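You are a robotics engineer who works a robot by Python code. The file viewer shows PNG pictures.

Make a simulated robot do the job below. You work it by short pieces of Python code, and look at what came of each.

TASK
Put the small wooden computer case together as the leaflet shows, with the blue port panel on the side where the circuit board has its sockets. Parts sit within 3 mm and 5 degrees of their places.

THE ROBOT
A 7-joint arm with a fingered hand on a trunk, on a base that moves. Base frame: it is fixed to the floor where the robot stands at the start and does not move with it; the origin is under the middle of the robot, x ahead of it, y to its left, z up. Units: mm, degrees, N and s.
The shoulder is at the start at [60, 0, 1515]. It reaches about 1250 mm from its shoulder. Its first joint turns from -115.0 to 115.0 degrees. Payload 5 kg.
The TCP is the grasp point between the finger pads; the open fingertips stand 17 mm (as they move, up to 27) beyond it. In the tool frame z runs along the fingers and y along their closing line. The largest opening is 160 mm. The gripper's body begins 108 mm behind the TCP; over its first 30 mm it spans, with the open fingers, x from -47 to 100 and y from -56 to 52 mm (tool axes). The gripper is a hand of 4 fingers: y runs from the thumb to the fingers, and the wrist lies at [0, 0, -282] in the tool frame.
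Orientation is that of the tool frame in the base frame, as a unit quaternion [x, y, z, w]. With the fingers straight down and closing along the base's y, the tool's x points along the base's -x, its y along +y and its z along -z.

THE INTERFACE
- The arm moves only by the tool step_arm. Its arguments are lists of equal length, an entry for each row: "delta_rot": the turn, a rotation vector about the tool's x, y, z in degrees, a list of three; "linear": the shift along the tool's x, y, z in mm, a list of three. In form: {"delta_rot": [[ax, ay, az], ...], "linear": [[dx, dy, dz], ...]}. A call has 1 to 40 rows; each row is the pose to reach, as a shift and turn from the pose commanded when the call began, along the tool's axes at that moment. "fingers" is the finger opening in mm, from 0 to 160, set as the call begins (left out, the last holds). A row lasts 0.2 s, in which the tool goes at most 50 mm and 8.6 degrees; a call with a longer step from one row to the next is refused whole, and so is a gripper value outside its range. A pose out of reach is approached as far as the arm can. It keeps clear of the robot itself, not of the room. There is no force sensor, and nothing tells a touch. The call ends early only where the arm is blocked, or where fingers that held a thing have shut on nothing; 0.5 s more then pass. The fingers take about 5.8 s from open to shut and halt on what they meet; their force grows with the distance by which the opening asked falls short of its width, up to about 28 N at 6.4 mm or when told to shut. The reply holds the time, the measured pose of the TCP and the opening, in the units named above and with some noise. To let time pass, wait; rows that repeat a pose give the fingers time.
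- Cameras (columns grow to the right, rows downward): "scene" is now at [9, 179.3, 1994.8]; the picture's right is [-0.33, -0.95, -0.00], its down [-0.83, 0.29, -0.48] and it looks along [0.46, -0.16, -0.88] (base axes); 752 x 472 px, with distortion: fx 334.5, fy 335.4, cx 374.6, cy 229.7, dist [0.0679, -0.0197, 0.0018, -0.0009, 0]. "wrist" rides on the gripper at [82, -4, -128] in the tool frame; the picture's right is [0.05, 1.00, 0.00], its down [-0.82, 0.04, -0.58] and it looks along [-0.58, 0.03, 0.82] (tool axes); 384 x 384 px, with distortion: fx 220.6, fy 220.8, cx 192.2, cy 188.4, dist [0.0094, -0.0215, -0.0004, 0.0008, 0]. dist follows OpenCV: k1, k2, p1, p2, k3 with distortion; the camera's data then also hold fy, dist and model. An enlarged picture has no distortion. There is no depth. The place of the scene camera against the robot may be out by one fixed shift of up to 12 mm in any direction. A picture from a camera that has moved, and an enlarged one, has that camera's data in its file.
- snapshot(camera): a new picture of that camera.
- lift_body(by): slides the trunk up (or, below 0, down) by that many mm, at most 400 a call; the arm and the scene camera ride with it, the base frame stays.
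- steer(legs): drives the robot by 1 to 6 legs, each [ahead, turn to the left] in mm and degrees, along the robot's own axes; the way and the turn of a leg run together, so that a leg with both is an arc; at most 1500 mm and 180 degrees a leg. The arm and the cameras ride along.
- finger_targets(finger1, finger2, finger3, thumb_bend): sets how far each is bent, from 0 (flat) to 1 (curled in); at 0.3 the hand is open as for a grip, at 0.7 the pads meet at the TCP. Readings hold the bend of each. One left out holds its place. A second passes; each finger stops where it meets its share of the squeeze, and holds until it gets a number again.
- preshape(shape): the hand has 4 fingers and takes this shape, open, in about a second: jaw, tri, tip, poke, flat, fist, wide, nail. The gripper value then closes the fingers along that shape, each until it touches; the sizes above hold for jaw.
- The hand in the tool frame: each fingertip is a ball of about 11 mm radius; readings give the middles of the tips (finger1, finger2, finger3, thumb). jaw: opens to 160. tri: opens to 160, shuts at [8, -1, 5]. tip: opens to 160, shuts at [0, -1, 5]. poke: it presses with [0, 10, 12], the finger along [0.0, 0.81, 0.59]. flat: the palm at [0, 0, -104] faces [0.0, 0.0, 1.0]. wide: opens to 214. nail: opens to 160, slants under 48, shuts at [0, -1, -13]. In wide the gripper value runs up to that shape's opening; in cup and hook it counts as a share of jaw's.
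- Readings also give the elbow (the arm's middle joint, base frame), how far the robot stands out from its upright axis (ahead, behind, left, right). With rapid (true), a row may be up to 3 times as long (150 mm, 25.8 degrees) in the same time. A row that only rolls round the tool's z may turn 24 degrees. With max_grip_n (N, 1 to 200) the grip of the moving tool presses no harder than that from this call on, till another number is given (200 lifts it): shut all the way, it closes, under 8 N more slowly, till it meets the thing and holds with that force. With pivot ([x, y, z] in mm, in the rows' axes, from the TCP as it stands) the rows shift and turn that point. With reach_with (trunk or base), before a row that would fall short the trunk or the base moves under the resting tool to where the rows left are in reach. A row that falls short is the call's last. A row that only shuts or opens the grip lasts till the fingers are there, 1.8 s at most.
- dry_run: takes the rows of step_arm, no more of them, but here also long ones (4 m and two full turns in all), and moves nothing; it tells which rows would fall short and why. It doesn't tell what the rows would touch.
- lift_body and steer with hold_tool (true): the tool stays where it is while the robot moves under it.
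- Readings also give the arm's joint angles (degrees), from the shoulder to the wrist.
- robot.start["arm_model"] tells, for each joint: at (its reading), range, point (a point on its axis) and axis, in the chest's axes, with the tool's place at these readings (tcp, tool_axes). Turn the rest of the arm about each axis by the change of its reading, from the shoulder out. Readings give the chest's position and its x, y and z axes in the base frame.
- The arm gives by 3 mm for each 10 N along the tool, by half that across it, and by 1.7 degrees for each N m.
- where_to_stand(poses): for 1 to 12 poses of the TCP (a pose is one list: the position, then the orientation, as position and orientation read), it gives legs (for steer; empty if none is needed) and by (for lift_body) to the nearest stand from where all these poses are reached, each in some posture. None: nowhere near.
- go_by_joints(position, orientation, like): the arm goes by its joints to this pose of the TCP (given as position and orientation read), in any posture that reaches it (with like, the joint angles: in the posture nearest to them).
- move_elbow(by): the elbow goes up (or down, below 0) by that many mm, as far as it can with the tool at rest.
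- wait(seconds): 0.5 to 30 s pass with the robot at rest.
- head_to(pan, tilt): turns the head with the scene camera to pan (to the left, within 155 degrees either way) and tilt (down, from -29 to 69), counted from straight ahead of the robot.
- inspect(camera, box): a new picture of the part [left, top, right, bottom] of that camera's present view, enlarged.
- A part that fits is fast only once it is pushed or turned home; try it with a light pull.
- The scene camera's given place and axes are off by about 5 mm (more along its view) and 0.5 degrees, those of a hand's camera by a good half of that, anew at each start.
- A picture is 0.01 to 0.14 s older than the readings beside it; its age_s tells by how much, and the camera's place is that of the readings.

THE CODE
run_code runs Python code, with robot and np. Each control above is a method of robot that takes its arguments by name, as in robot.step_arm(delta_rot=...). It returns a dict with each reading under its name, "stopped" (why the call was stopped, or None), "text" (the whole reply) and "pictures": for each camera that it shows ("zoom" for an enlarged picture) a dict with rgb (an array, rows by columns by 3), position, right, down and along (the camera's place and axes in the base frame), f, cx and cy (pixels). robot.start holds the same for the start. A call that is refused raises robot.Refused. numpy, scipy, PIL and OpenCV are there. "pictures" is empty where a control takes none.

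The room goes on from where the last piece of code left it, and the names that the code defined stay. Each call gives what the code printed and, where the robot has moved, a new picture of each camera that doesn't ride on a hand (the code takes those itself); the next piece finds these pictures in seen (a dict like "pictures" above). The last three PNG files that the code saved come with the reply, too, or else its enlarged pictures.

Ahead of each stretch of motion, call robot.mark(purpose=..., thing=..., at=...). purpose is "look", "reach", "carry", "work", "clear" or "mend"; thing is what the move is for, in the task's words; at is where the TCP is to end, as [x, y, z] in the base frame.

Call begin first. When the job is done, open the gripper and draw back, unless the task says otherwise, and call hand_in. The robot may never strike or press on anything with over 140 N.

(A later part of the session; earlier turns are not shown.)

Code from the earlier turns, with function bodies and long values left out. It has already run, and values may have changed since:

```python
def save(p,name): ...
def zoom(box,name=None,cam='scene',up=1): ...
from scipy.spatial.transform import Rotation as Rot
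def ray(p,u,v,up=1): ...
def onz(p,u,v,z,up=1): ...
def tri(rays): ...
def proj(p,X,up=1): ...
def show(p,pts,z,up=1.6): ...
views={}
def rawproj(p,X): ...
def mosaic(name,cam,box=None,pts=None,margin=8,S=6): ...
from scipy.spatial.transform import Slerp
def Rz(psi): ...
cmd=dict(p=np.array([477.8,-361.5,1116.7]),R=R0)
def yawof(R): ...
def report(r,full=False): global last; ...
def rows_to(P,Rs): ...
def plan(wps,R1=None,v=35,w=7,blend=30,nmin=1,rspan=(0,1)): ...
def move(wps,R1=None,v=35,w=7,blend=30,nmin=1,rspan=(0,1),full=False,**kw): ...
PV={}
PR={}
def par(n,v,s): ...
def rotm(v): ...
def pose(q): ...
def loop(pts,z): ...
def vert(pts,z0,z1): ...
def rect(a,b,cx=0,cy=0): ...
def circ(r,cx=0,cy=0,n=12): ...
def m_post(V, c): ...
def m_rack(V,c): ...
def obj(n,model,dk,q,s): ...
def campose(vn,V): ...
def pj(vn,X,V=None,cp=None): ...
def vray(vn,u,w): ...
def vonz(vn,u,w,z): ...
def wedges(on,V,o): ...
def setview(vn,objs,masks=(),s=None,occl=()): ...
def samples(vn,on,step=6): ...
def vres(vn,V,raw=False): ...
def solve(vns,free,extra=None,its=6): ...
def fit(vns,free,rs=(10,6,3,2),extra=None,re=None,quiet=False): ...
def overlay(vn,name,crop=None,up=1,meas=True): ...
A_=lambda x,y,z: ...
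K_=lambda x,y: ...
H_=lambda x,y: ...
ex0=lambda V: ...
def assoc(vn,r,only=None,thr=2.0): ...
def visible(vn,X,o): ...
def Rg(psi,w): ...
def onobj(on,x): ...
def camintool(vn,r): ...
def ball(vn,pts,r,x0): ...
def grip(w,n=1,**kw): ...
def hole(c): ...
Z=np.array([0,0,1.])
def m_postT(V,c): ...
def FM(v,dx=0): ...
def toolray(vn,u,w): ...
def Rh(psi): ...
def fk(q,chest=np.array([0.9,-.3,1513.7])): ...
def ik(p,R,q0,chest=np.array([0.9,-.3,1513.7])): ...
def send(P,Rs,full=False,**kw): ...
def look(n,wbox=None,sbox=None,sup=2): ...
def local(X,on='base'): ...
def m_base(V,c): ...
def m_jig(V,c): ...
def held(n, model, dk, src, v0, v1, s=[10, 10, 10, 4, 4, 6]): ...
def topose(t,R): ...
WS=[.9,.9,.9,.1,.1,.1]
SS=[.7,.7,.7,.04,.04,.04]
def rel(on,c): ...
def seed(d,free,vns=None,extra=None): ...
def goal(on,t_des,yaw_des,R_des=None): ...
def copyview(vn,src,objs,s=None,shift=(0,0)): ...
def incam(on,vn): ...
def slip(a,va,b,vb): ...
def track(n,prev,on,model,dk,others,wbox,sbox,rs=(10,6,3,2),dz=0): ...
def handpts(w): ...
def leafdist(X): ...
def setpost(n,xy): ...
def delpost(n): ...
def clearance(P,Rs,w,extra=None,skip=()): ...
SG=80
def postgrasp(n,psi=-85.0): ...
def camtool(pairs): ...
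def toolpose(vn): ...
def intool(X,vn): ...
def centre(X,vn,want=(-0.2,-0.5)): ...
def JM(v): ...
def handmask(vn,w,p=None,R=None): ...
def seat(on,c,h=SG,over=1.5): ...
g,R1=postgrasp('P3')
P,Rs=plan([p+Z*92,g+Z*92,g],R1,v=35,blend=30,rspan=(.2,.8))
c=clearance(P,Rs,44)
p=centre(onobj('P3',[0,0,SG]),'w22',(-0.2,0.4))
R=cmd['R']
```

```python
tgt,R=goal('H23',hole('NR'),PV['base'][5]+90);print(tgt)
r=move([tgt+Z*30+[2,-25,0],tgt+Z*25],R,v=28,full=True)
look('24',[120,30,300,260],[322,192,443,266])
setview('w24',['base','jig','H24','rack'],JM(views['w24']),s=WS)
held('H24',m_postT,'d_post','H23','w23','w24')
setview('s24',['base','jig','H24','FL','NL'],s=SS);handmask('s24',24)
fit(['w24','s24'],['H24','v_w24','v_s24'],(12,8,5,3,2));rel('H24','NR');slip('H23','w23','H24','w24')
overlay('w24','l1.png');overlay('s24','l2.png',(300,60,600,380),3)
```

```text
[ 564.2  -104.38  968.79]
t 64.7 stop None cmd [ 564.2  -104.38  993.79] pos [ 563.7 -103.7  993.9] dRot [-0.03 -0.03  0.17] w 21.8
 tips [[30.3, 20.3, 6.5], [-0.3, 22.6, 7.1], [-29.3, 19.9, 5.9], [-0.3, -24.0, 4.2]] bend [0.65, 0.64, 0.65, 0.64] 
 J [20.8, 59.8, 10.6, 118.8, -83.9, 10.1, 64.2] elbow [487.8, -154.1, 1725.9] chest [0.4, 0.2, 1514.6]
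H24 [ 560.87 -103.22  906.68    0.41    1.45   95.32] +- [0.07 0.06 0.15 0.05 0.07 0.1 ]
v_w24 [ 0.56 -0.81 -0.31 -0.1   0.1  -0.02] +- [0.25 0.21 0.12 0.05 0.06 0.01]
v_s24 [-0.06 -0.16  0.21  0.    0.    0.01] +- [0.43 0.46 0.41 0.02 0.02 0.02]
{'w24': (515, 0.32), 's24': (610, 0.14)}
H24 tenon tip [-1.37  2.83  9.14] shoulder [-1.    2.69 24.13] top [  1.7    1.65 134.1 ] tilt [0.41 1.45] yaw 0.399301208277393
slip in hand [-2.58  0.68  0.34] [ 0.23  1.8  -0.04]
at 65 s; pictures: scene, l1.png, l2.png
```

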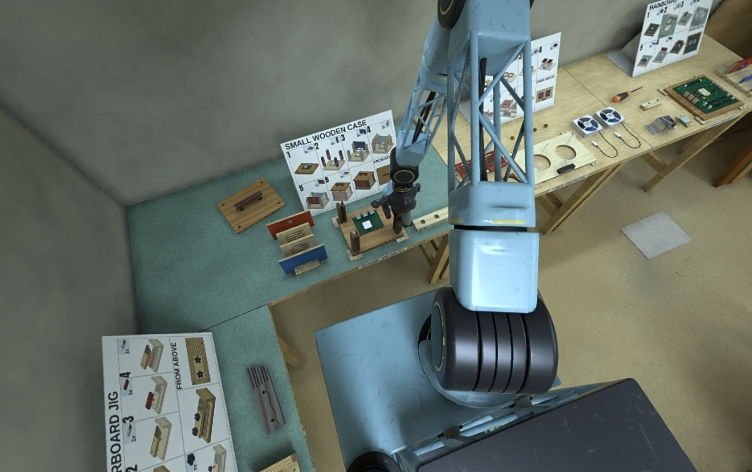

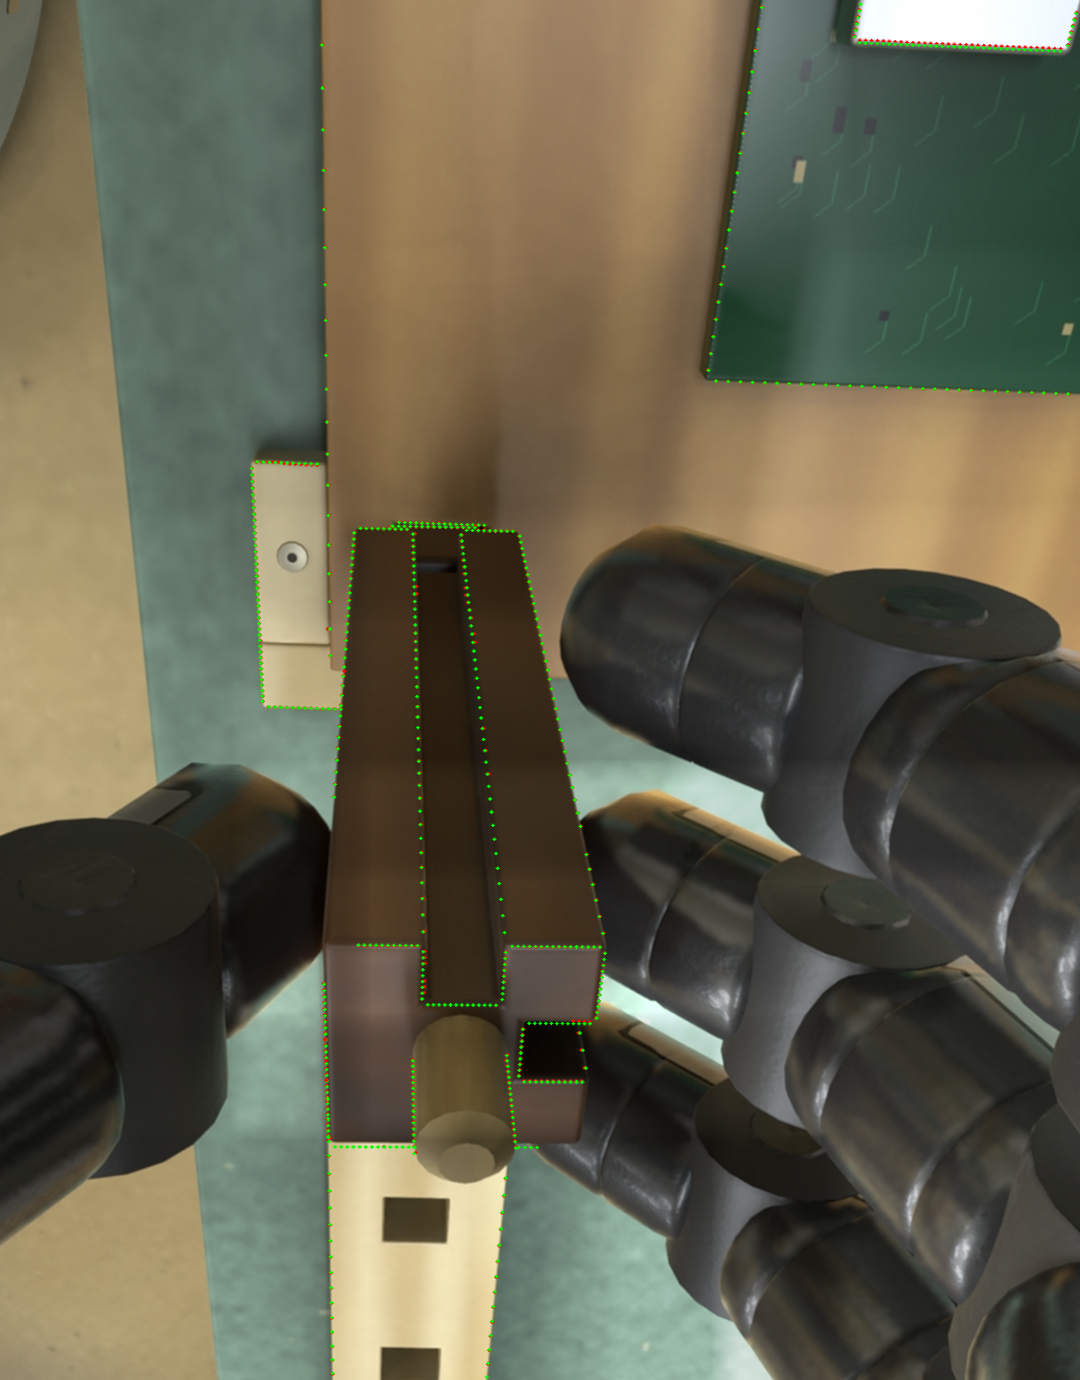

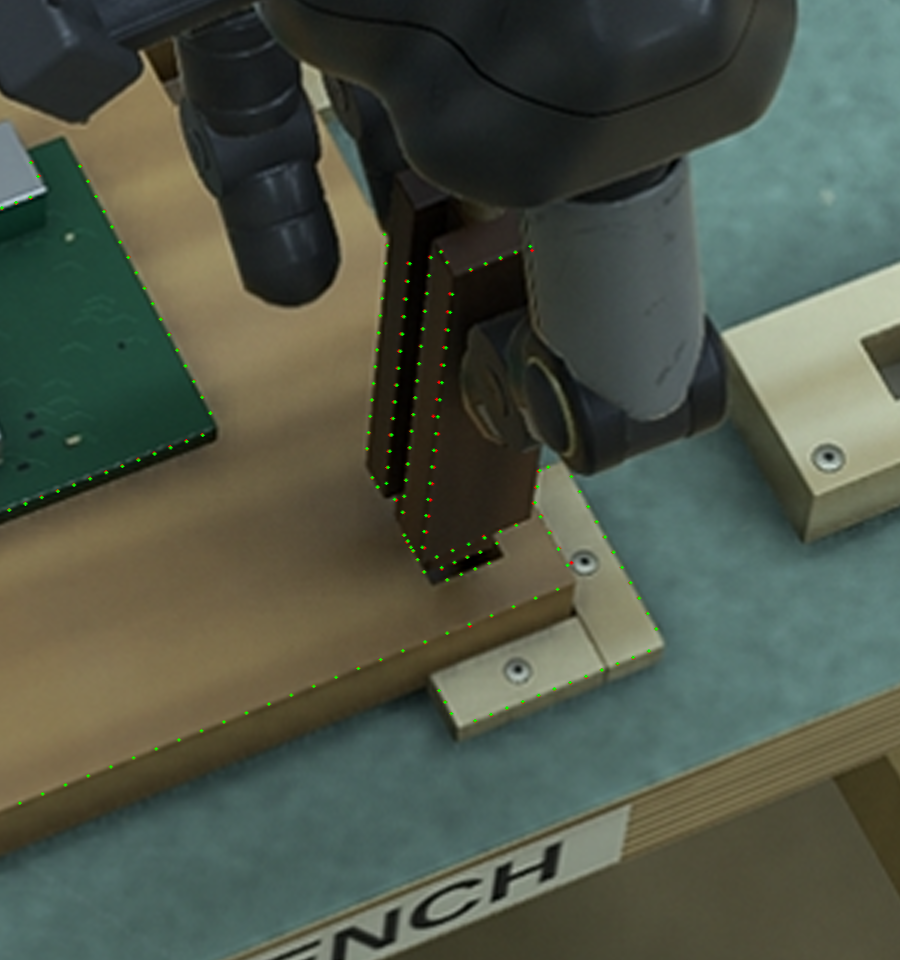

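```python
p,R=goal('H24',hole('NR'),PV['base'][5]+90);print(p)
r=move([p+Z*18.5],R,nmin=3)
track('25','24','H24',m_postT,'d_post',['base','jig','rack'],[120,30,300,260],[322,192,443,266]);rel('H25','NR')
overlay('w25','l1.png',(200,400,700,1200),1.5);overlay('s25','l2.png',(380,120,560,340),4)
```

```text
[ 563.22 -106.36  969.72]
t 65.9 stop None cmd [ 563.22 -106.36  988.22] pos [ 563.9 -106.1  988.4] dRot [-0.05  0.1  -0.07] w 21.5
H25 [ 564.39 -106.29  901.46    0.59   -0.94   94.52] +- [0.07 0.07 0.18 0.06 0.07 0.11]
v_w25 [ 0.85 -1.08 -0.2  -0.03  0.13 -0.08] +- [0.25 0.21 0.17 0.05 0.06 0.01]
v_s25 [-0.12 -0.41  0.36  0.01 -0.   -0.03] +- [0.49 0.52 0.45 0.02 0.02 0.02]
{'w25': (501, 0.38), 's25': (509, 0.15)}
slip in hand [ 1.99  0.8  -0.15] [ 0.61 -1.25 -0.23]
H25 tenon tip [ 2.49 -0.53  3.92] shoulder [ 2.24 -0.67 18.91] top [  0.35  -1.67 128.89] tilt [ 0.59 -0.94] yaw -0.4079830437913756
at 66 s; pictures: scene, l1.png, l2.png
```

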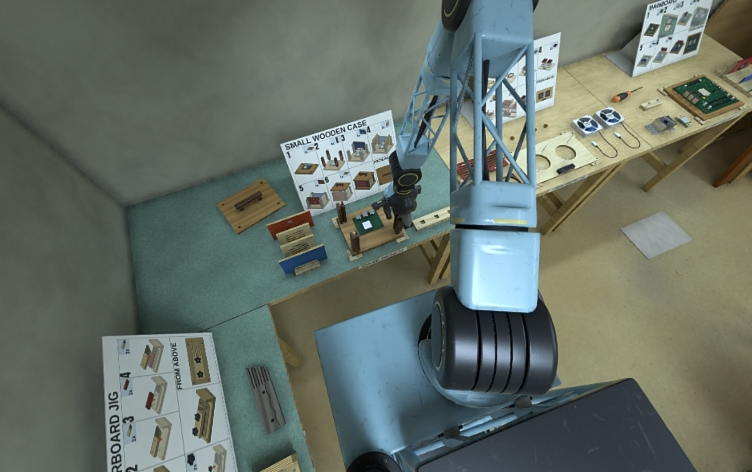

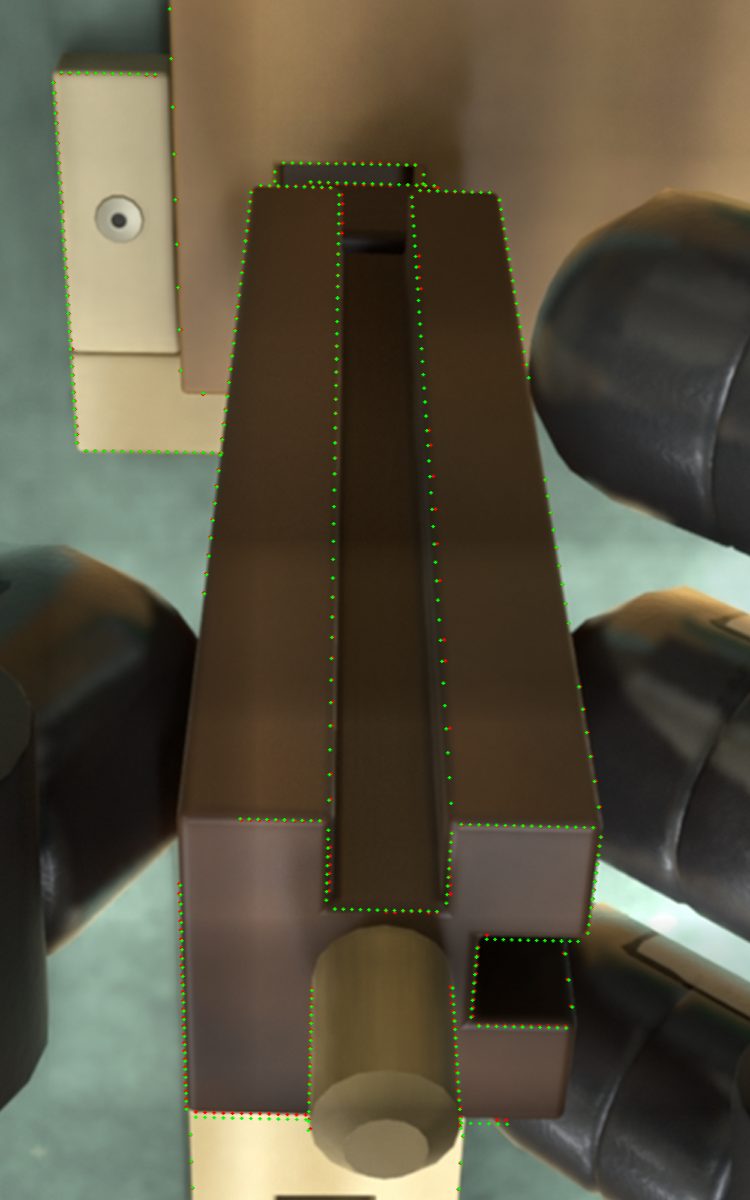

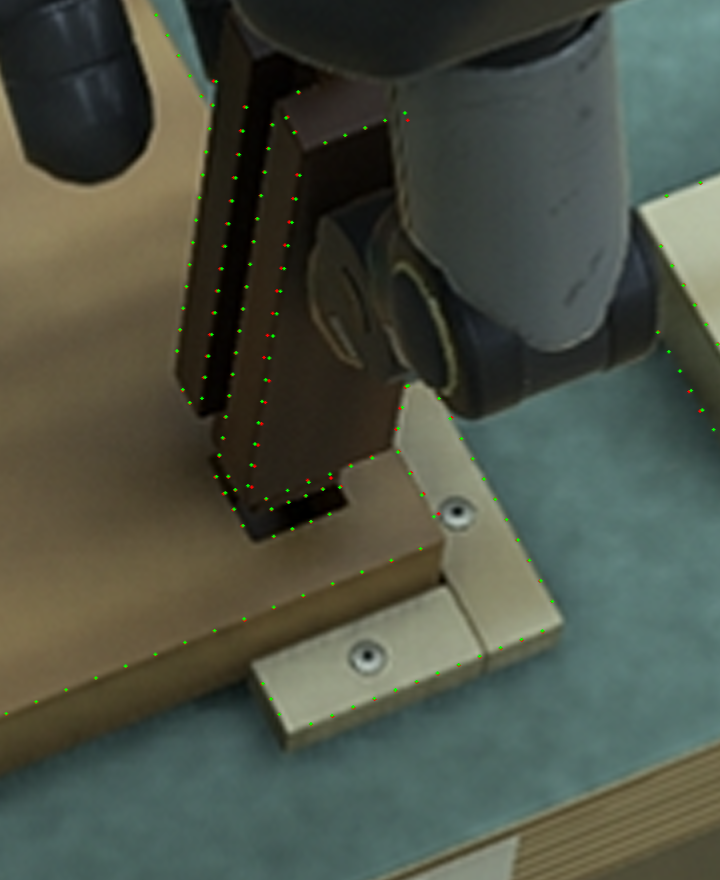

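```python
print(last['bend'],last['fingertips'])
r=robot.finger_targets(finger2=0.67,thumb_bend=0.655);report(r,True)
track('26','25','H25',m_postT,'d_post',['base','jig','rack'],[120,30,300,260],[322,192,443,266],rs=(16,10,6,3,2));rel('H26','NR')
overlay('w26','l1.png',(200,400,700,1200),1.3);overlay('s26','l2.png',(380,120,560,340),3)
```

```text
[0.66, 0.64, 0.66, 0.64] [[30.8, 19.4, 5.8], [-0.3, 22.6, 7.1], [-30.0, 18.7, 6.3], [-0.3, -24.0, 4.2]]
t 66.7 stop None cmd [ 563.22 -106.36  988.22] pos [ 564.  -106.   988.5] dRot [ 0.1   0.26 -0.07] w 36.4
 tips [[30.8, 19.4, 5.8], [-0.4, 22.1, 8.2], [-30.0, 18.7, 6.3], [-0.6, -21.5, 3.9]] bend [0.66, 0.64, 0.66, 0.66] 
 J [21.8, 60.6, 11.4, 119.2, -96.4, 11.0, 76.5] elbow [487.8, -159.1, 1723.8] chest [0.1, -1.0, 1515.6]
H26 [ 560.05 -105.45  901.45    0.12    1.37   93.98] +- [0.1  0.07 0.21 0.08 0.09 0.2 ]
v_w26 [ 0.7  -0.89 -0.32  0.04  0.09 -0.05] +- [0.31 0.22 0.15 0.06 0.07 0.01]
v_s26 [ 0.15 -0.12  0.09  0.    0.01 -0.  ] +- [0.5  0.53 0.46 0.02 0.02 0.02]
{'w26': (367, 0.54), 's26': (509, 0.16)}
slip in hand [-4.47  0.32  0.12] [-0.57  2.37 -0.57]
H26 tenon tip [-2.37  0.6   3.91] shoulder [-2.02  0.53 18.9 ] top [  0.58   0.07 128.87] tilt [0.12 1.37] yaw -0.9437427991115044
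at 67 s; pictures: scene, l1.png, l2.png
```

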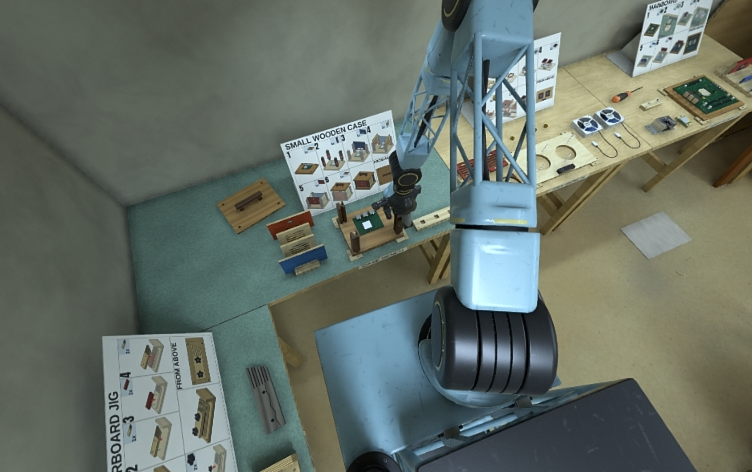

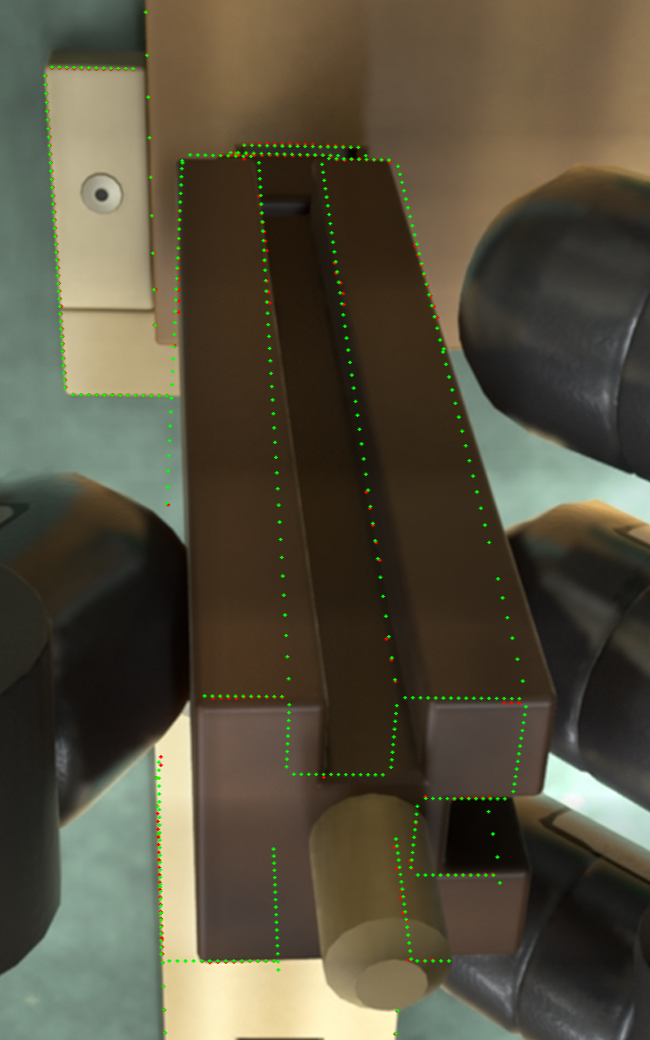

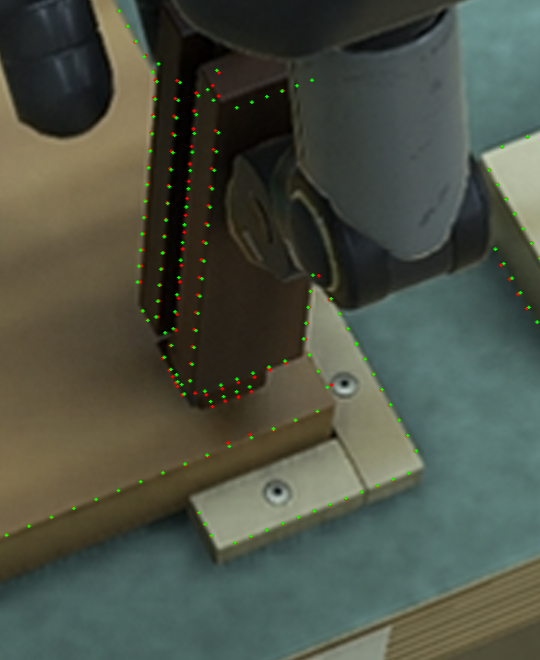

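```python
U=lambda x,y:(x/1.3+200,y/1.3+400)
seed({'w26':[('H26',(13,13,0),U(177,157)),('H26',(13,-13,0),U(393,161)),('H26',(13,13,110),U(197,707)),('H26',(13,-13,110),U(556,701)),('H26',(-13,13,110),U(198,962))]},['H26'])
fit(['w26','s26'],['H26','v_w26','v_s26'],(4,3,2,2));rel('H26','NR');slip('H25','w25','H26','w26')
overlay('w26','l1.png',(200,400,700,1200),1.3);overlay('s26','l2.png',(380,120,560,340),3)
```

```text
w26 [ 1.51  0.53 -1.48 -0.76  0.04 -0.55  0.07  0.32 -0.14  0.42]
H26 [ 559.48 -106.05  900.1     0.48    3.21   94.47] +- [0.05 0.07 0.17 0.06 0.07 0.09]
v_w26 [ 0.82 -0.37 -0.18 -0.06  0.11 -0.07] +- [0.25 0.22 0.16 0.05 0.06 0.01]
v_s26 [-0.34 -0.4   0.57  0.02 -0.   -0.  ] +- [0.49 0.53 0.45 0.02 0.02 0.02]
{'w26': (575, 0.43), 's26': (509, 0.18)}
H26 tenon tip [-3.46  0.19  2.58] shoulder [-2.64 -0.01 17.55] top [  3.43  -1.48 127.37] tilt [0.48 3.21] yaw -0.45609254240082464
slip in hand [-5.07 -0.45 -1.51] [-0.11  4.19 -0.06]
at 67 s; pictures: l1.png, l2.png
```

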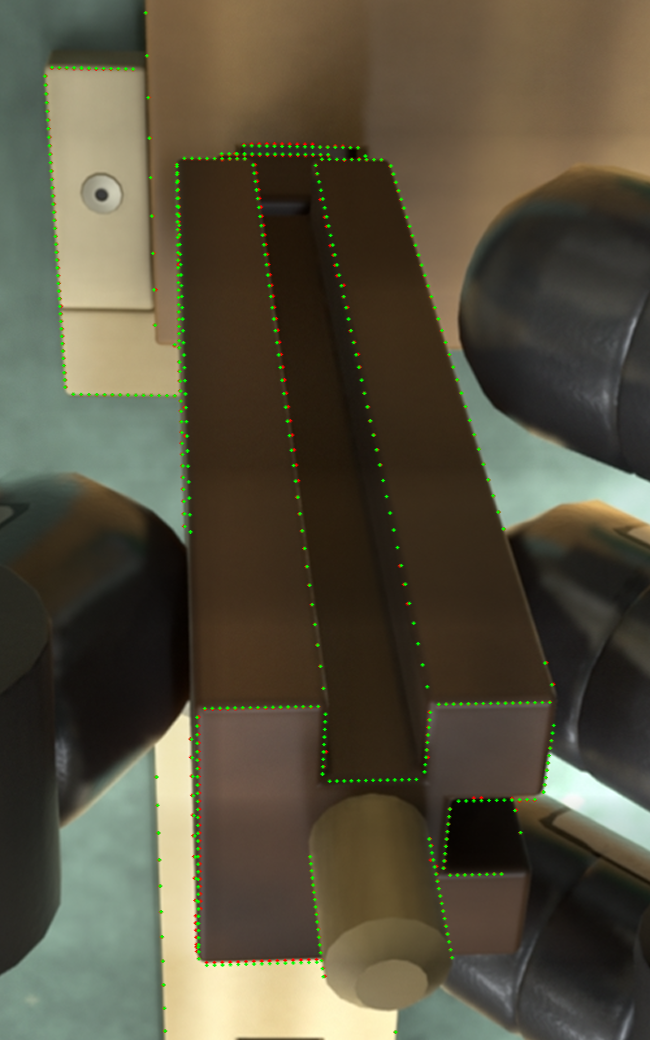

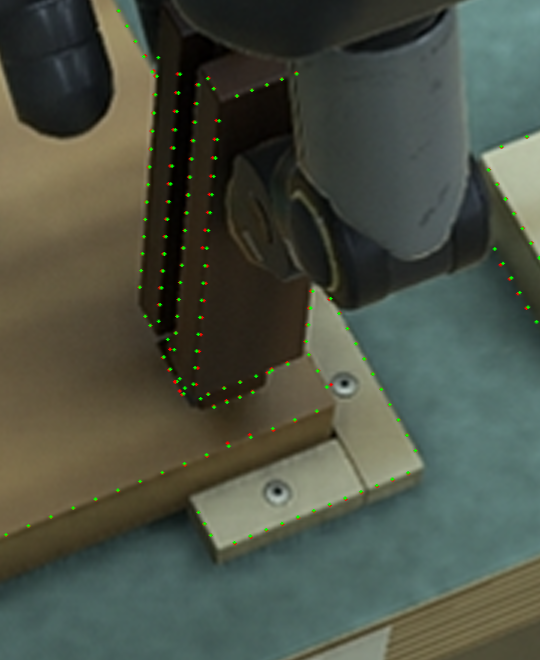

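```python
p,R=goal('H26',hole('NR'),PV['base'][5]+90);print(p)
r=move([p+Z*19],R,nmin=3,full=True)
track('27','26','H26',m_postT,'d_post',['base','jig','rack'],[120,30,300,260],[322,192,443,266],rs=(16,10,6,3,2));rel('H27','NR')
overlay('w27','l1.png',(200,400,700,1200),1.3);overlay('s27','l2.png',(380,120,560,340),3)
```

```text
[ 560.9  -105.39  970.74]
t 67.8 stop None cmd [ 560.9  -105.39  989.74] pos [ 560.6 -105.7  989.7] dRot [-0.22 -0.03 -0.09] w 36.4
 tips [[30.8, 19.4, 5.8], [-0.4, 22.1, 8.2], [-30.6, 19.8, 6.3], [-0.6, -21.5, 3.9]] bend [0.66, 0.64, 0.66, 0.66] 
 J [28.5, 61.7, 18.3, 121.8, -114.8, 18.1, 91.0] elbow [469.0, -210.2, 1713.2] chest [-1.4, -0.8, 1515.1]
H27 [ 562.7  -105.72  902.14   -0.17   -0.24   94.98] +- [0.05 0.06 0.16 0.06 0.05 0.08]
v_w27 [ 1.35  0.99 -0.01 -0.01  0.02  0.08] +- [0.2  0.22 0.15 0.06 0.05 0.01]
v_s27 [-0.25 -0.4   0.28  0.01 -0.01 -0.02] +- [0.49 0.53 0.46 0.02 0.02 0.02]
{'w27': (581, 0.34), 's27': (500, 0.16)}
slip in hand [0.21 0.18 0.18] [ 0.04 -0.13  0.12]
H27 tenon tip [ 0.66 -0.01  4.59] shoulder [ 0.6   0.04 19.59] top [  0.18   0.38 129.59] tilt [-0.17 -0.24] yaw 0.05397637023216362
at 68 s; pictures: scene, l1.png, l2.png
```

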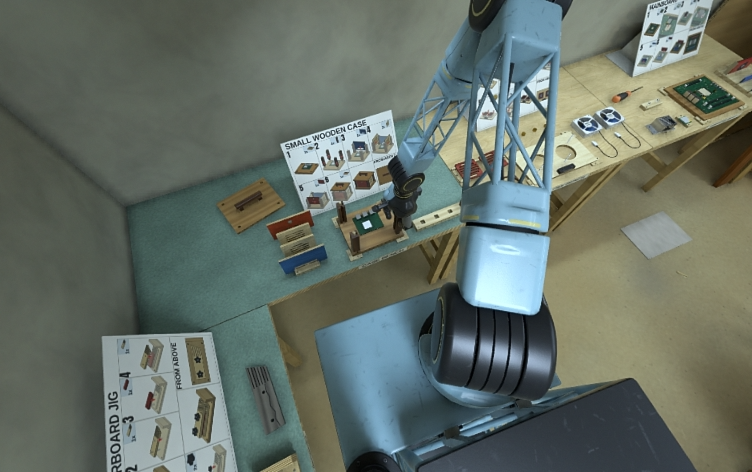

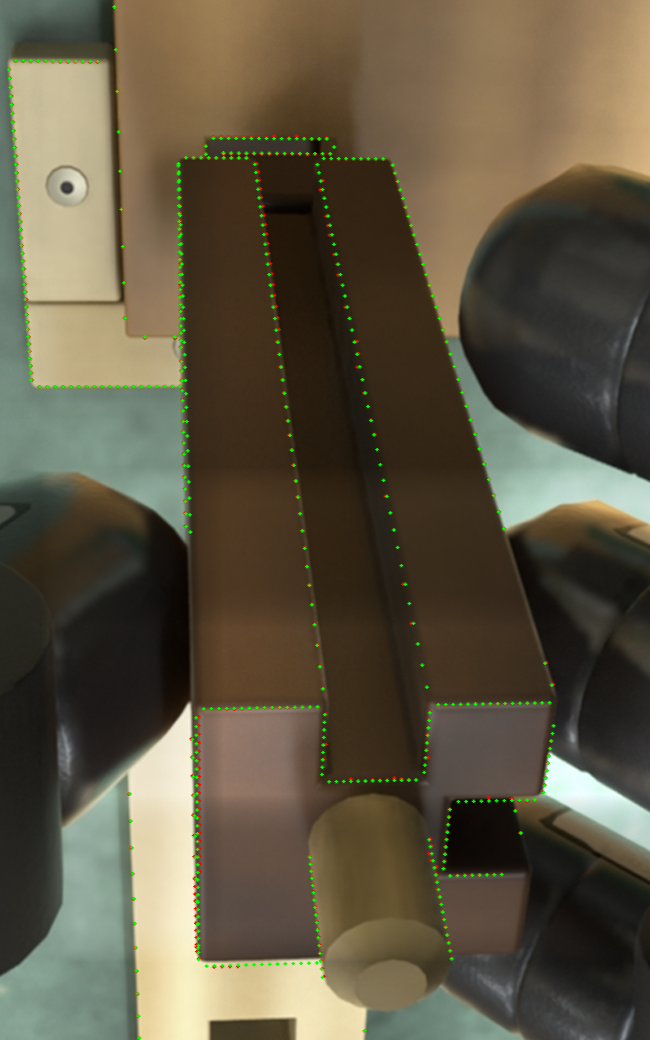

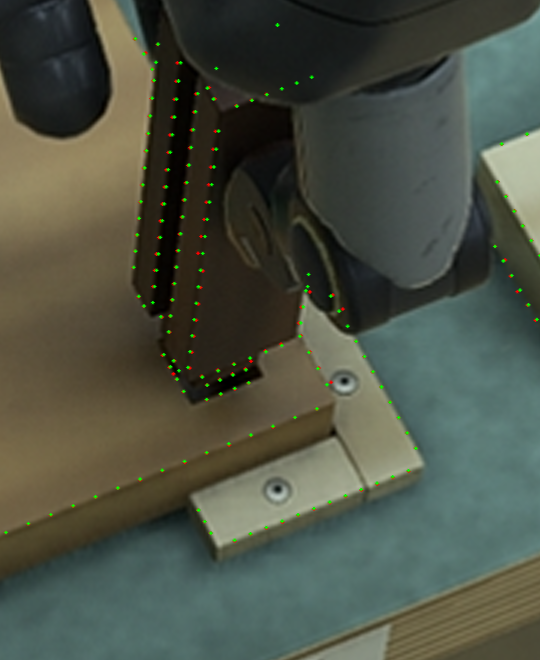

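```python
def tipgoal(on,c):
    e=onobj(on,[0,0,-15.5])-hole(c)+Z*15.5;return cmd['p']-e,cmd['R']
p,R=tipgoal('H27','NR')
robot.mark(purpose='work',thing='third corner post',at=p.tolist())
r=send([p+Z*h for h in (18.5,17,15,12.5,9.5)],[R]*5,full=True)
track('28','27','H27',m_postT,'d_post',['base','jig','rack'],[120,30,300,260],[322,192,443,266]);rel('H28','NR')
overlay('w28','l1.png',(200,400,700,1200),1.3);overlay('s28','l2.png',(380,120,560,340),3)
```

```text
t 69.1 stop None cmd [ 560.24 -105.44  979.64] pos [ 559.7 -104.4  981.4] dRot [-0.05  0.14 -0.25] w 36.4
 tips [[30.8, 19.4, 5.8], [-0.4, 22.1, 8.2], [-30.6, 19.8, 6.3], [-0.6, -21.5, 3.9]] bend [0.66, 0.64, 0.66, 0.66] 
 J [29.1, 63.1, 18.9, 121.3, -116.1, 19.0, 91.7] elbow [473.1, -213.0, 1701.9] chest [-1.2, -1.0, 1515.0]
H28 [ 561.92 -106.1   892.59   -0.11   -0.24   94.72] +- [0.05 0.07 0.16 0.06 0.07 0.09]
v_w28 [ 1.9   1.02  0.61 -0.08  0.12 -0.01] +- [0.27 0.21 0.14 0.05 0.07 0.02]
v_s28 [-0.22 -0.25  0.43  0.02 -0.   -0.  ] +- [0.49 0.53 0.46 0.02 0.02 0.02]
{'w28': (552, 0.35), 's28': (492, 0.16)}
slip in hand [ 0.1  -0.08 -0.25] [ 0.05 -0.04 -0.11]
H28 tenon tip [-0.15 -0.3  -4.96] shoulder [-0.21 -0.27 10.04] top [ -0.65  -0.04 120.04] tilt [-0.11 -0.24] yaw -0.20860448214290273
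at 69 s; pictures: scene, l1.png, l2.png
```

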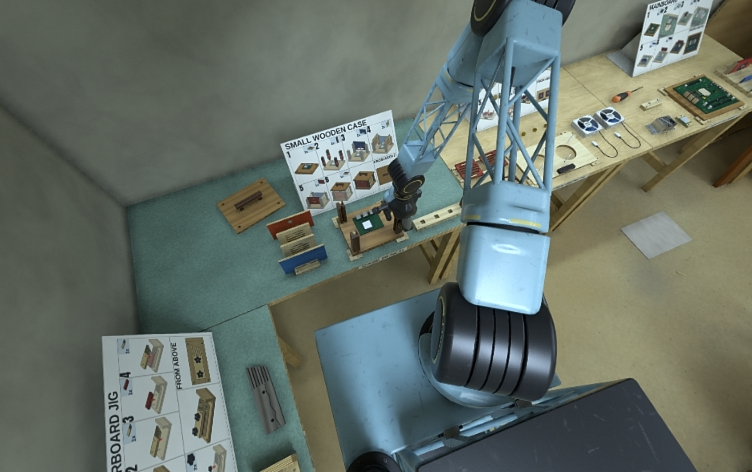

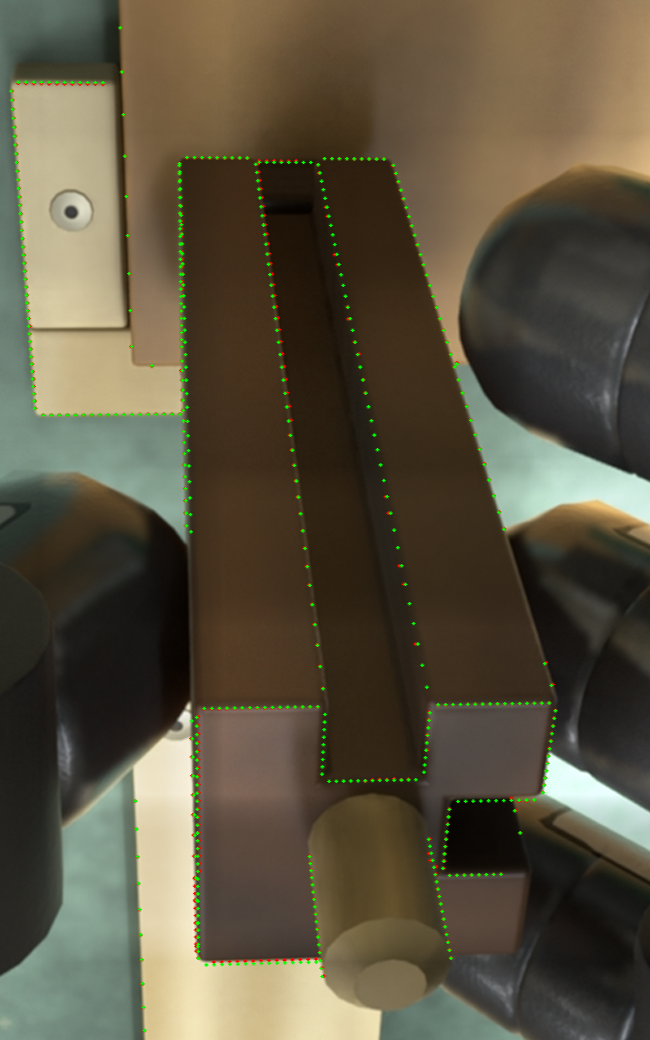

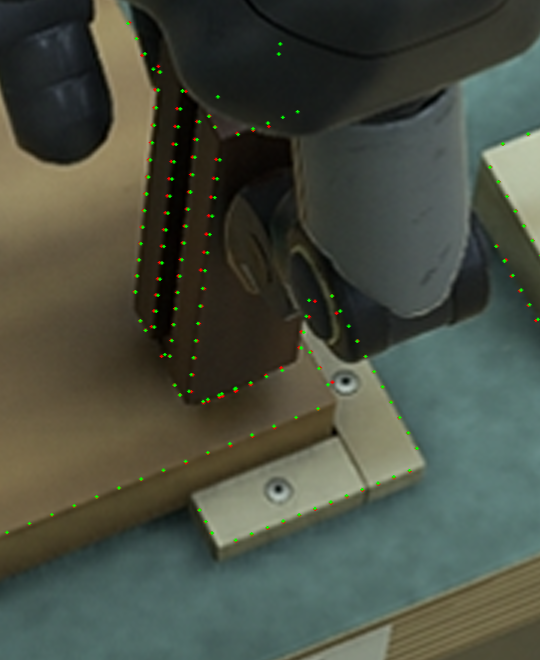

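```python
r=seat('H28','NR')
setpost('NR',hole('NR'));delpost('P3')
p=cmd['p'].copy();g,R1=postgrasp('P4')
robot.mark(purpose='clear',thing='third corner post',at=(p+Z*90).tolist())
r=grip(44)
assert r['fingertips'][1][1]-r['fingertips'][3][1]>60
P,Rs=plan([p+Z*92,g+Z*92,g],R1,v=35,blend=30,rspan=(.2,.8))
c=clearance(P,Rs,44);print(len(P),c);assert min(v[0] for v in c.values())>4
robot.mark(purpose='reach',thing='fourth corner post',at=g.tolist())
r=send(P,Rs,full=True)
look('29',[130,60,255,260],[322,185,443,262])
setview('w29',['rack','P4'],[FM(views['w29'],-25)[0],[(580,330),(749,300),(749,1200),(560,1000),(575,700)]],s=WS)
fit(['w29'],['v_w29'],(14,10,6,3,2));overlay('w29','l1.png')
obj('NR',m_post,'d_post',np.r_[hole('NR'),0,0,95],[2,2,2,1,1,3])
setview('s29',['base','jig','FL','NL','NR'],s=SS);fit(['s29'],['NR','v_s29']);rel('NR','NR')
print(intool(onobj('P4',[0,0,SG]),'w29'))
```

```text
t 70.4 stop None cmd [ 560.76 -105.31  968.11] pos [ 562.1 -105.7  969.9] dRot [-0.14  0.06 -0.09] w 36.4
t 72.0 stop None cmd [ 560.76 -105.31  968.11] pos [ 562.4 -104.4  968.5] dRot [-0.14  0.06 -0.09] w 42.6
 tips [[30.7, 31.7, 5.8], [-0.4, 33.4, 7.2], [-29.3, 32.1, 5.9], [-0.5, -34.1, 3.6]] bend [0.59, 0.59, 0.59, 0.59] 
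 J [29.0, 64.5, 18.7, 120.3, -117.6, 19.3, 92.9] elbow [475.8, -215.1, 1690.9] chest [-1.4, -0.8, 1515.3]
15 {'P4': (8.1, 14), 'P4d': (16.6, 12), 'NR': (7.6, 1), 'NRd': (16.1, 1)}
t 75.7 stop None cmd [ 586.94 -395.36  967.58] pos [ 586.  -395.2  968.7] dRot [-0.01 -0.06 -0.22] w 42.5
 tips [[30.7, 31.7, 5.8], [-0.4, 33.4, 7.2], [-29.3, 32.1, 5.9], [-0.6, -34.6, 3.8]] bend [0.59, 0.59, 0.59, 0.59] 
 J [56.3, 69.9, 24.4, 96.9, -58.6, 24.9, 3.3] elbow [345.1, -389.5, 1649.0] chest [-0.3, -0.8, 1515.9]
v_w29 [ 0.09  0.43 -0.78 -0.08  0.05 -0.  ] +- [0.1  0.13 0.07 0.03 0.02 0.05]
{'w29': (340, 0.81)}
NR [ 562.46 -105.99  881.98    0.11    0.11   94.94] +- [0.8  0.42 1.63 0.11 0.14 0.47]
v_s29 [ 0.34 -0.18 -0.13  0.01  0.01  0.01] +- [0.42 0.45 0.44 0.02 0.02 0.02]
{'s29': (705, 0.14)}
NR tenon tip [  0.31  -0.17 -15.57] shoulder [ 0.33 -0.2  -0.57] top [  0.53  -0.44 109.43] tilt [0.11 0.11] yaw 0.0169835359612307
[1.05 1.21 6.83]
at 76 s; pictures: scene, l2.png, l1.png
```

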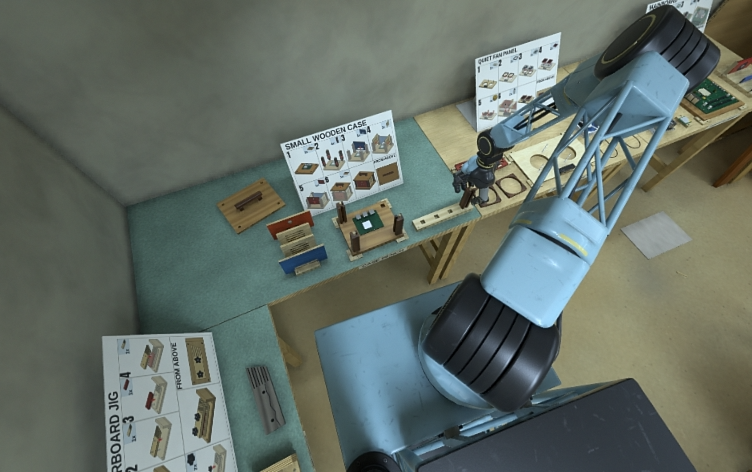

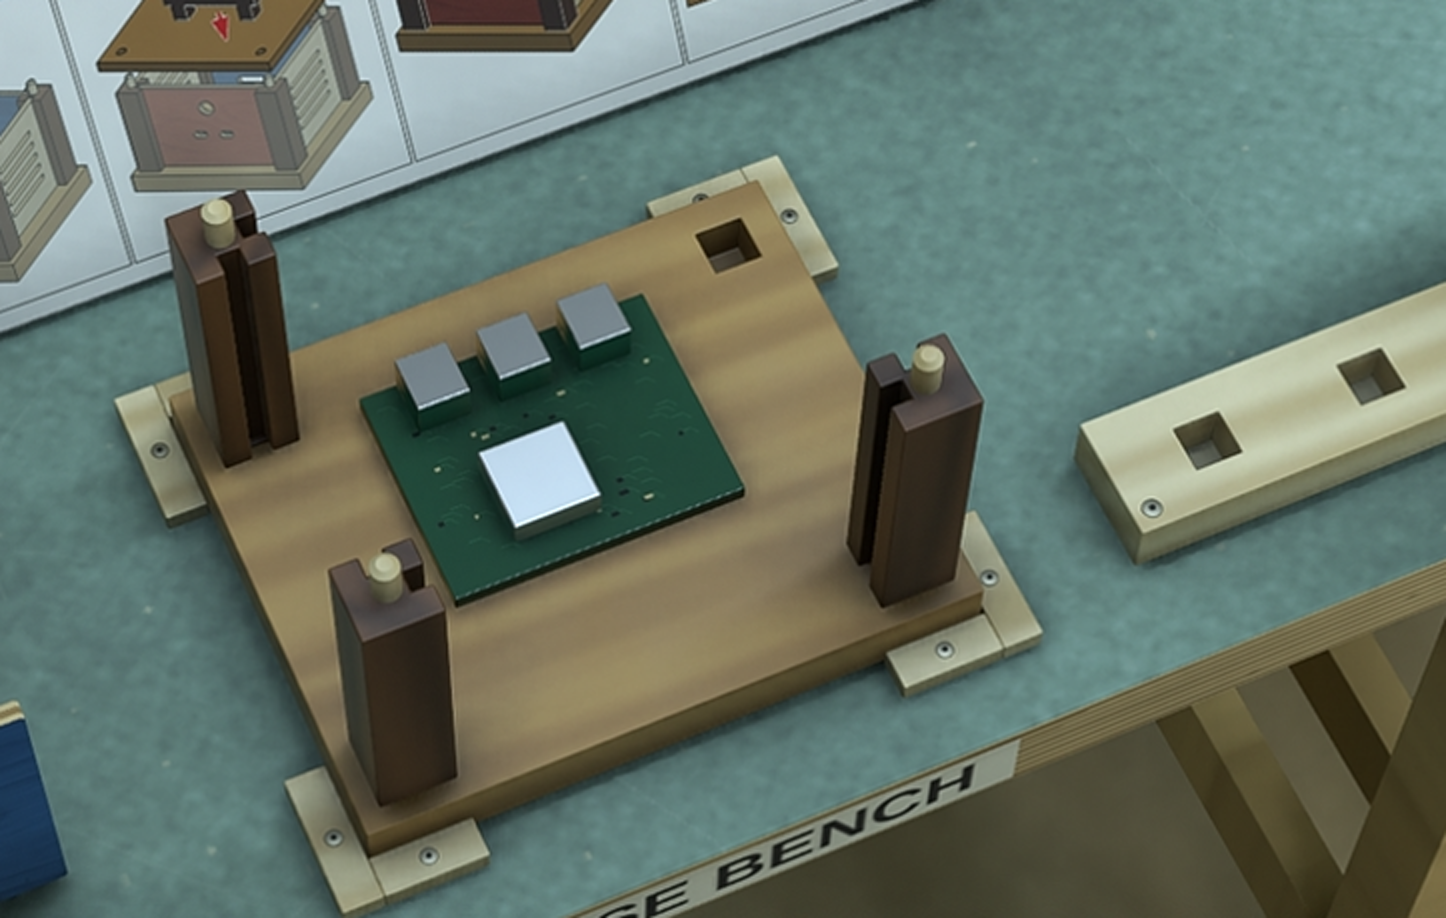

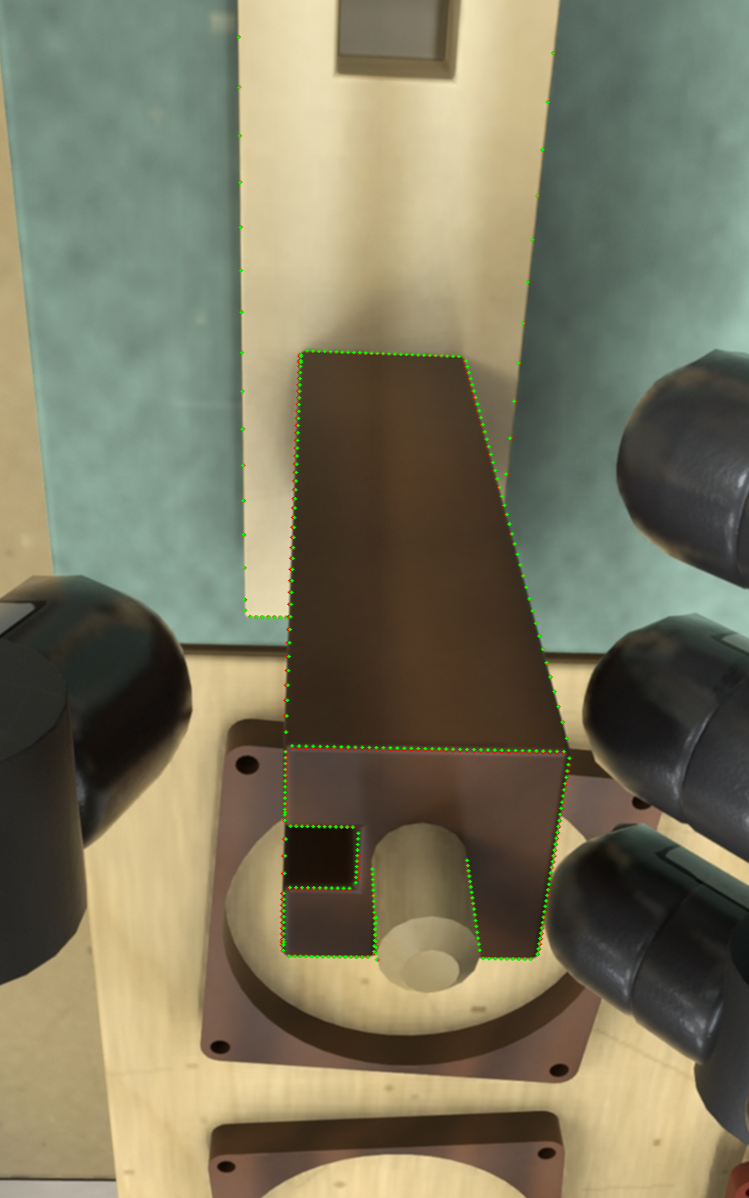

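```python
p=centre(onobj('P4',[0,0,SG]),'w29',(-0.2,-0.2));R=cmd['R']
r=send([p]*2,[R]*2,fingers=32)
r=robot.finger_targets(finger2=0.668,thumb_bend=0.647);report(r,True)
look('30',[130,60,255,260])
setview('w30',['rack','H30'],JM(views['w30']),s=[.6,.6,.6,.06,.06,.06]);PV['v_w30'][:]=PV['v_w29'];PR['v_w30'][0][:]=PV['v_w29']
obj('H30',m_postT,'d_post',PV['P4'],[2,2,1,3,3,3])
fit(['w30'],['v_w30','H30'],(16,10,6,3,2));overlay('w30','l1.png')
```

```text
in tool [1.05 1.21 6.83] shift [1.29 1.37 0.  ]
t 76.5 stop None cmd [ 588.24 -393.99  967.58] pos [ 585.7 -393.6  969.6] dRot [-0.01 -0.06 -0.22] w 34.1
t 77.8 stop None cmd [ 588.24 -393.99  967.58] pos [ 585.7 -393.6  969.8] dRot [-0.01 -0.06 -0.22] w 43.8
 tips [[30.0, 23.9, 5.3], [-0.7, 19.8, 7.0], [-29.3, 23.9, 5.2], [-0.6, -25.7, 3.8]] bend [0.63, 0.66, 0.64, 0.64] 
 J [56.1, 69.8, 24.3, 97.0, -58.7, 24.8, 3.6] elbow [343.5, -387.6, 1652.3] chest [-0.2, -0.8, 1515.9]
v_w30 [-0.04  0.4  -0.43 -0.08  0.05 -0.03] +- [0.22 0.57 0.26 0.06 0.06 0.05]
H30 [ 584.1  -394.97  882.32    0.24    1.31  -88.85] +- [0.08 0.61 0.29 0.08 0.07 0.15]
{'w30': (147, 0.52)}
at 78 s; pictures: scene, l1.png
```

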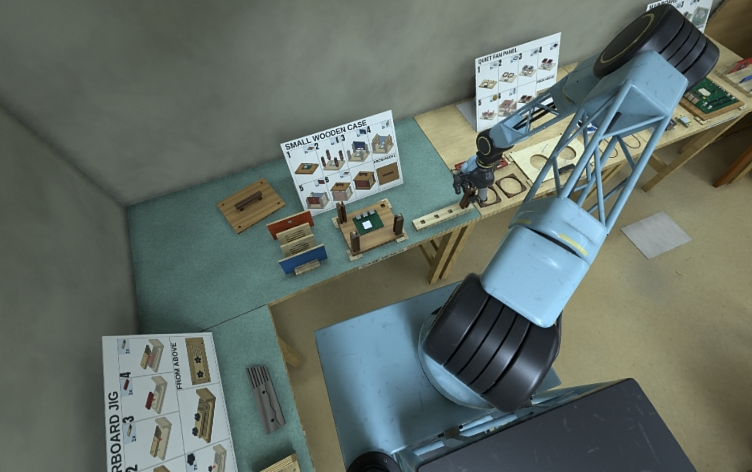

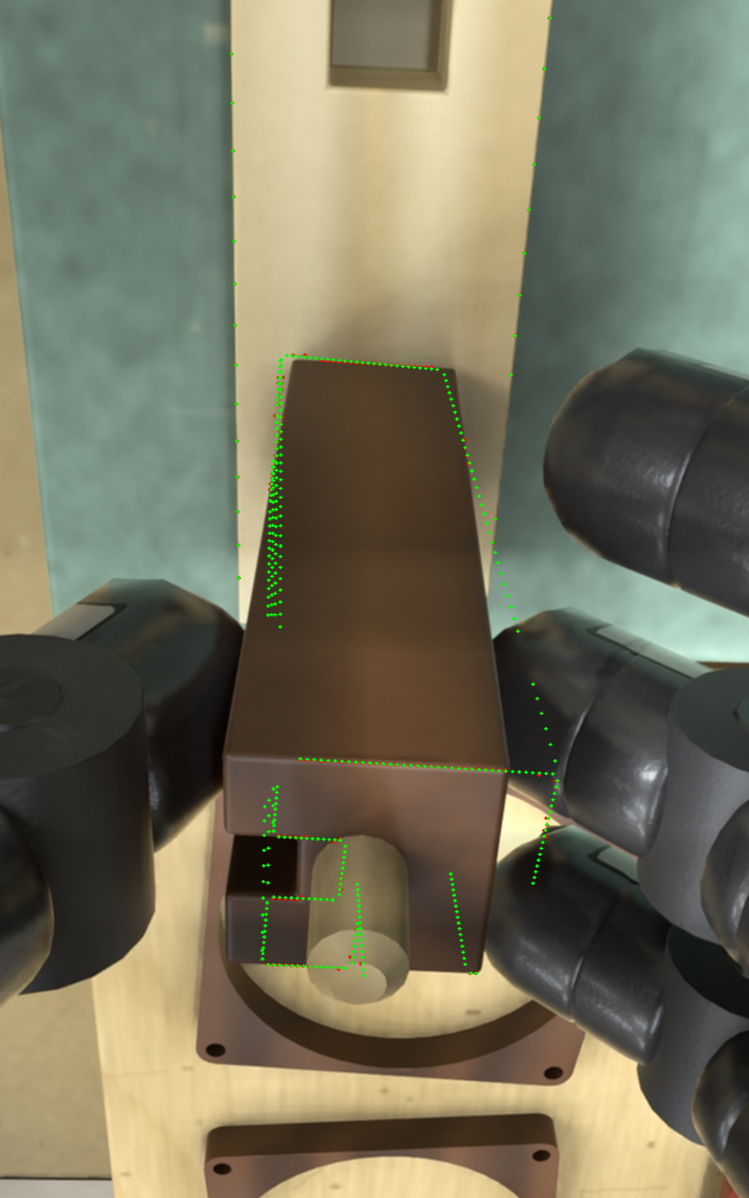

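```python
seed({'w30':[('H30',(-13,-13,0),(292,360)),('H30',(-13,13,0),(456,370)),('H30',(-13,-13,110),(222,755)),('H30',(-13,13,110),(511,769)),('H30',(13,-13,110),(225,962)),('H30',(13,13,110),(483,975))]},['H30'])
fit(['w30'],['v_w30','H30'],(4,3,2,2));overlay('w30','l1.png',(100,300,700,1050));print(PV['P4'],onobj('H30',[0,0,80])-onobj('P4',[0,0,80]),intool(onobj('H30',[0,0,80]),'w30'))
```

```text
w30 [ 0.24  0.01  0.02 -0.69  1.51 -1.1  -0.92 -1.14  1.17  2.31 -2.    0.63]
v_w30 [-0.03  0.39 -0.51 -0.08  0.05 -0.04] +- [0.22 0.57 0.26 0.06 0.06 0.04]
H30 [ 586.54 -394.61  883.3     0.     -2.27  -85.64] +- [0.09 0.61 0.27 0.07 0.07 0.12]
{'w30': (269, 0.3)}
[ 587.18 -395.13  882.59    0.15   -0.02  -85.09] [-3.76  0.72  0.64] [-0.06 -3.31  5.98]
at 78 s; pictures: l1.png
```

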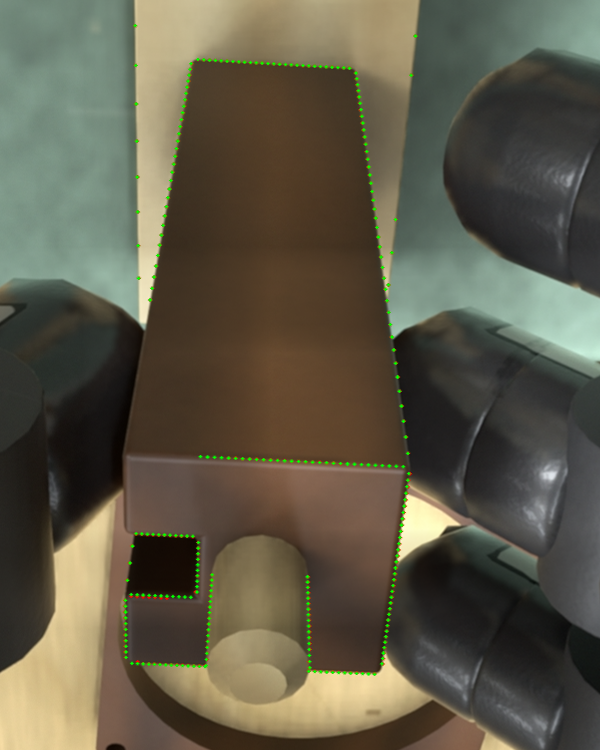

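```python
p0=cmd['p'].copy();R_0=cmd['R'];p,R=goal('H30',PV['P4'][:3]+[-.2,.2,0.7],-85.2)
robot.mark(purpose='carry',thing='fourth corner post',at=(hole('FR')+Z*86).tolist())
sl=Slerp([0,1],Rot.concatenate([R_0,R]));fr=[.4,.8,1,1,1,1]
r=send([p0+(p-p0)*f+Z*h for f,h in zip(fr,(1.5,5,11,18,25,29))],[sl(f) for f in fr],full=True)
track('31','30','H30',m_postT,'d_post',['rack'],[130,60,255,260],None,rs=(16,10,6,3,2))
overlay('w31','l1.png',(100,200,700,1050))
```

```text
t 79.4 stop None cmd [ 592.   -394.26  996.45] pos [ 592.  -394.8  996.4] dRot [-0.03 -0.14 -0.25] w 43.2
 tips [[30.0, 23.9, 5.3], [-0.7, 19.8, 7.0], [-29.7, 23.4, 5.2], [-0.2, -25.0, 4.6]] bend [0.63, 0.65, 0.64, 0.64] 
 J [56.5, 67.9, 26.5, 96.7, -55.9, 29.6, 0.9] elbow [338.8, -387.5, 1666.9] chest [-0.2, -0.8, 1515.9]
H31 [ 588.55 -395.38  911.57    0.31    0.06  -86.11] +- [0.09 0.21 0.36 0.1  0.1  0.14]
v_w31 [-0.19 -0.25  0.92 -0.02  0.02 -0.02] +- [0.38 0.44 0.35 0.09 0.09 0.06]
{'w31': (298, 0.42)}
slip in hand [ 0.13 -0.1  -0.43] [ 0.11  0.17 -0.88]
at 79 s; pictures: scene, l1.png
```

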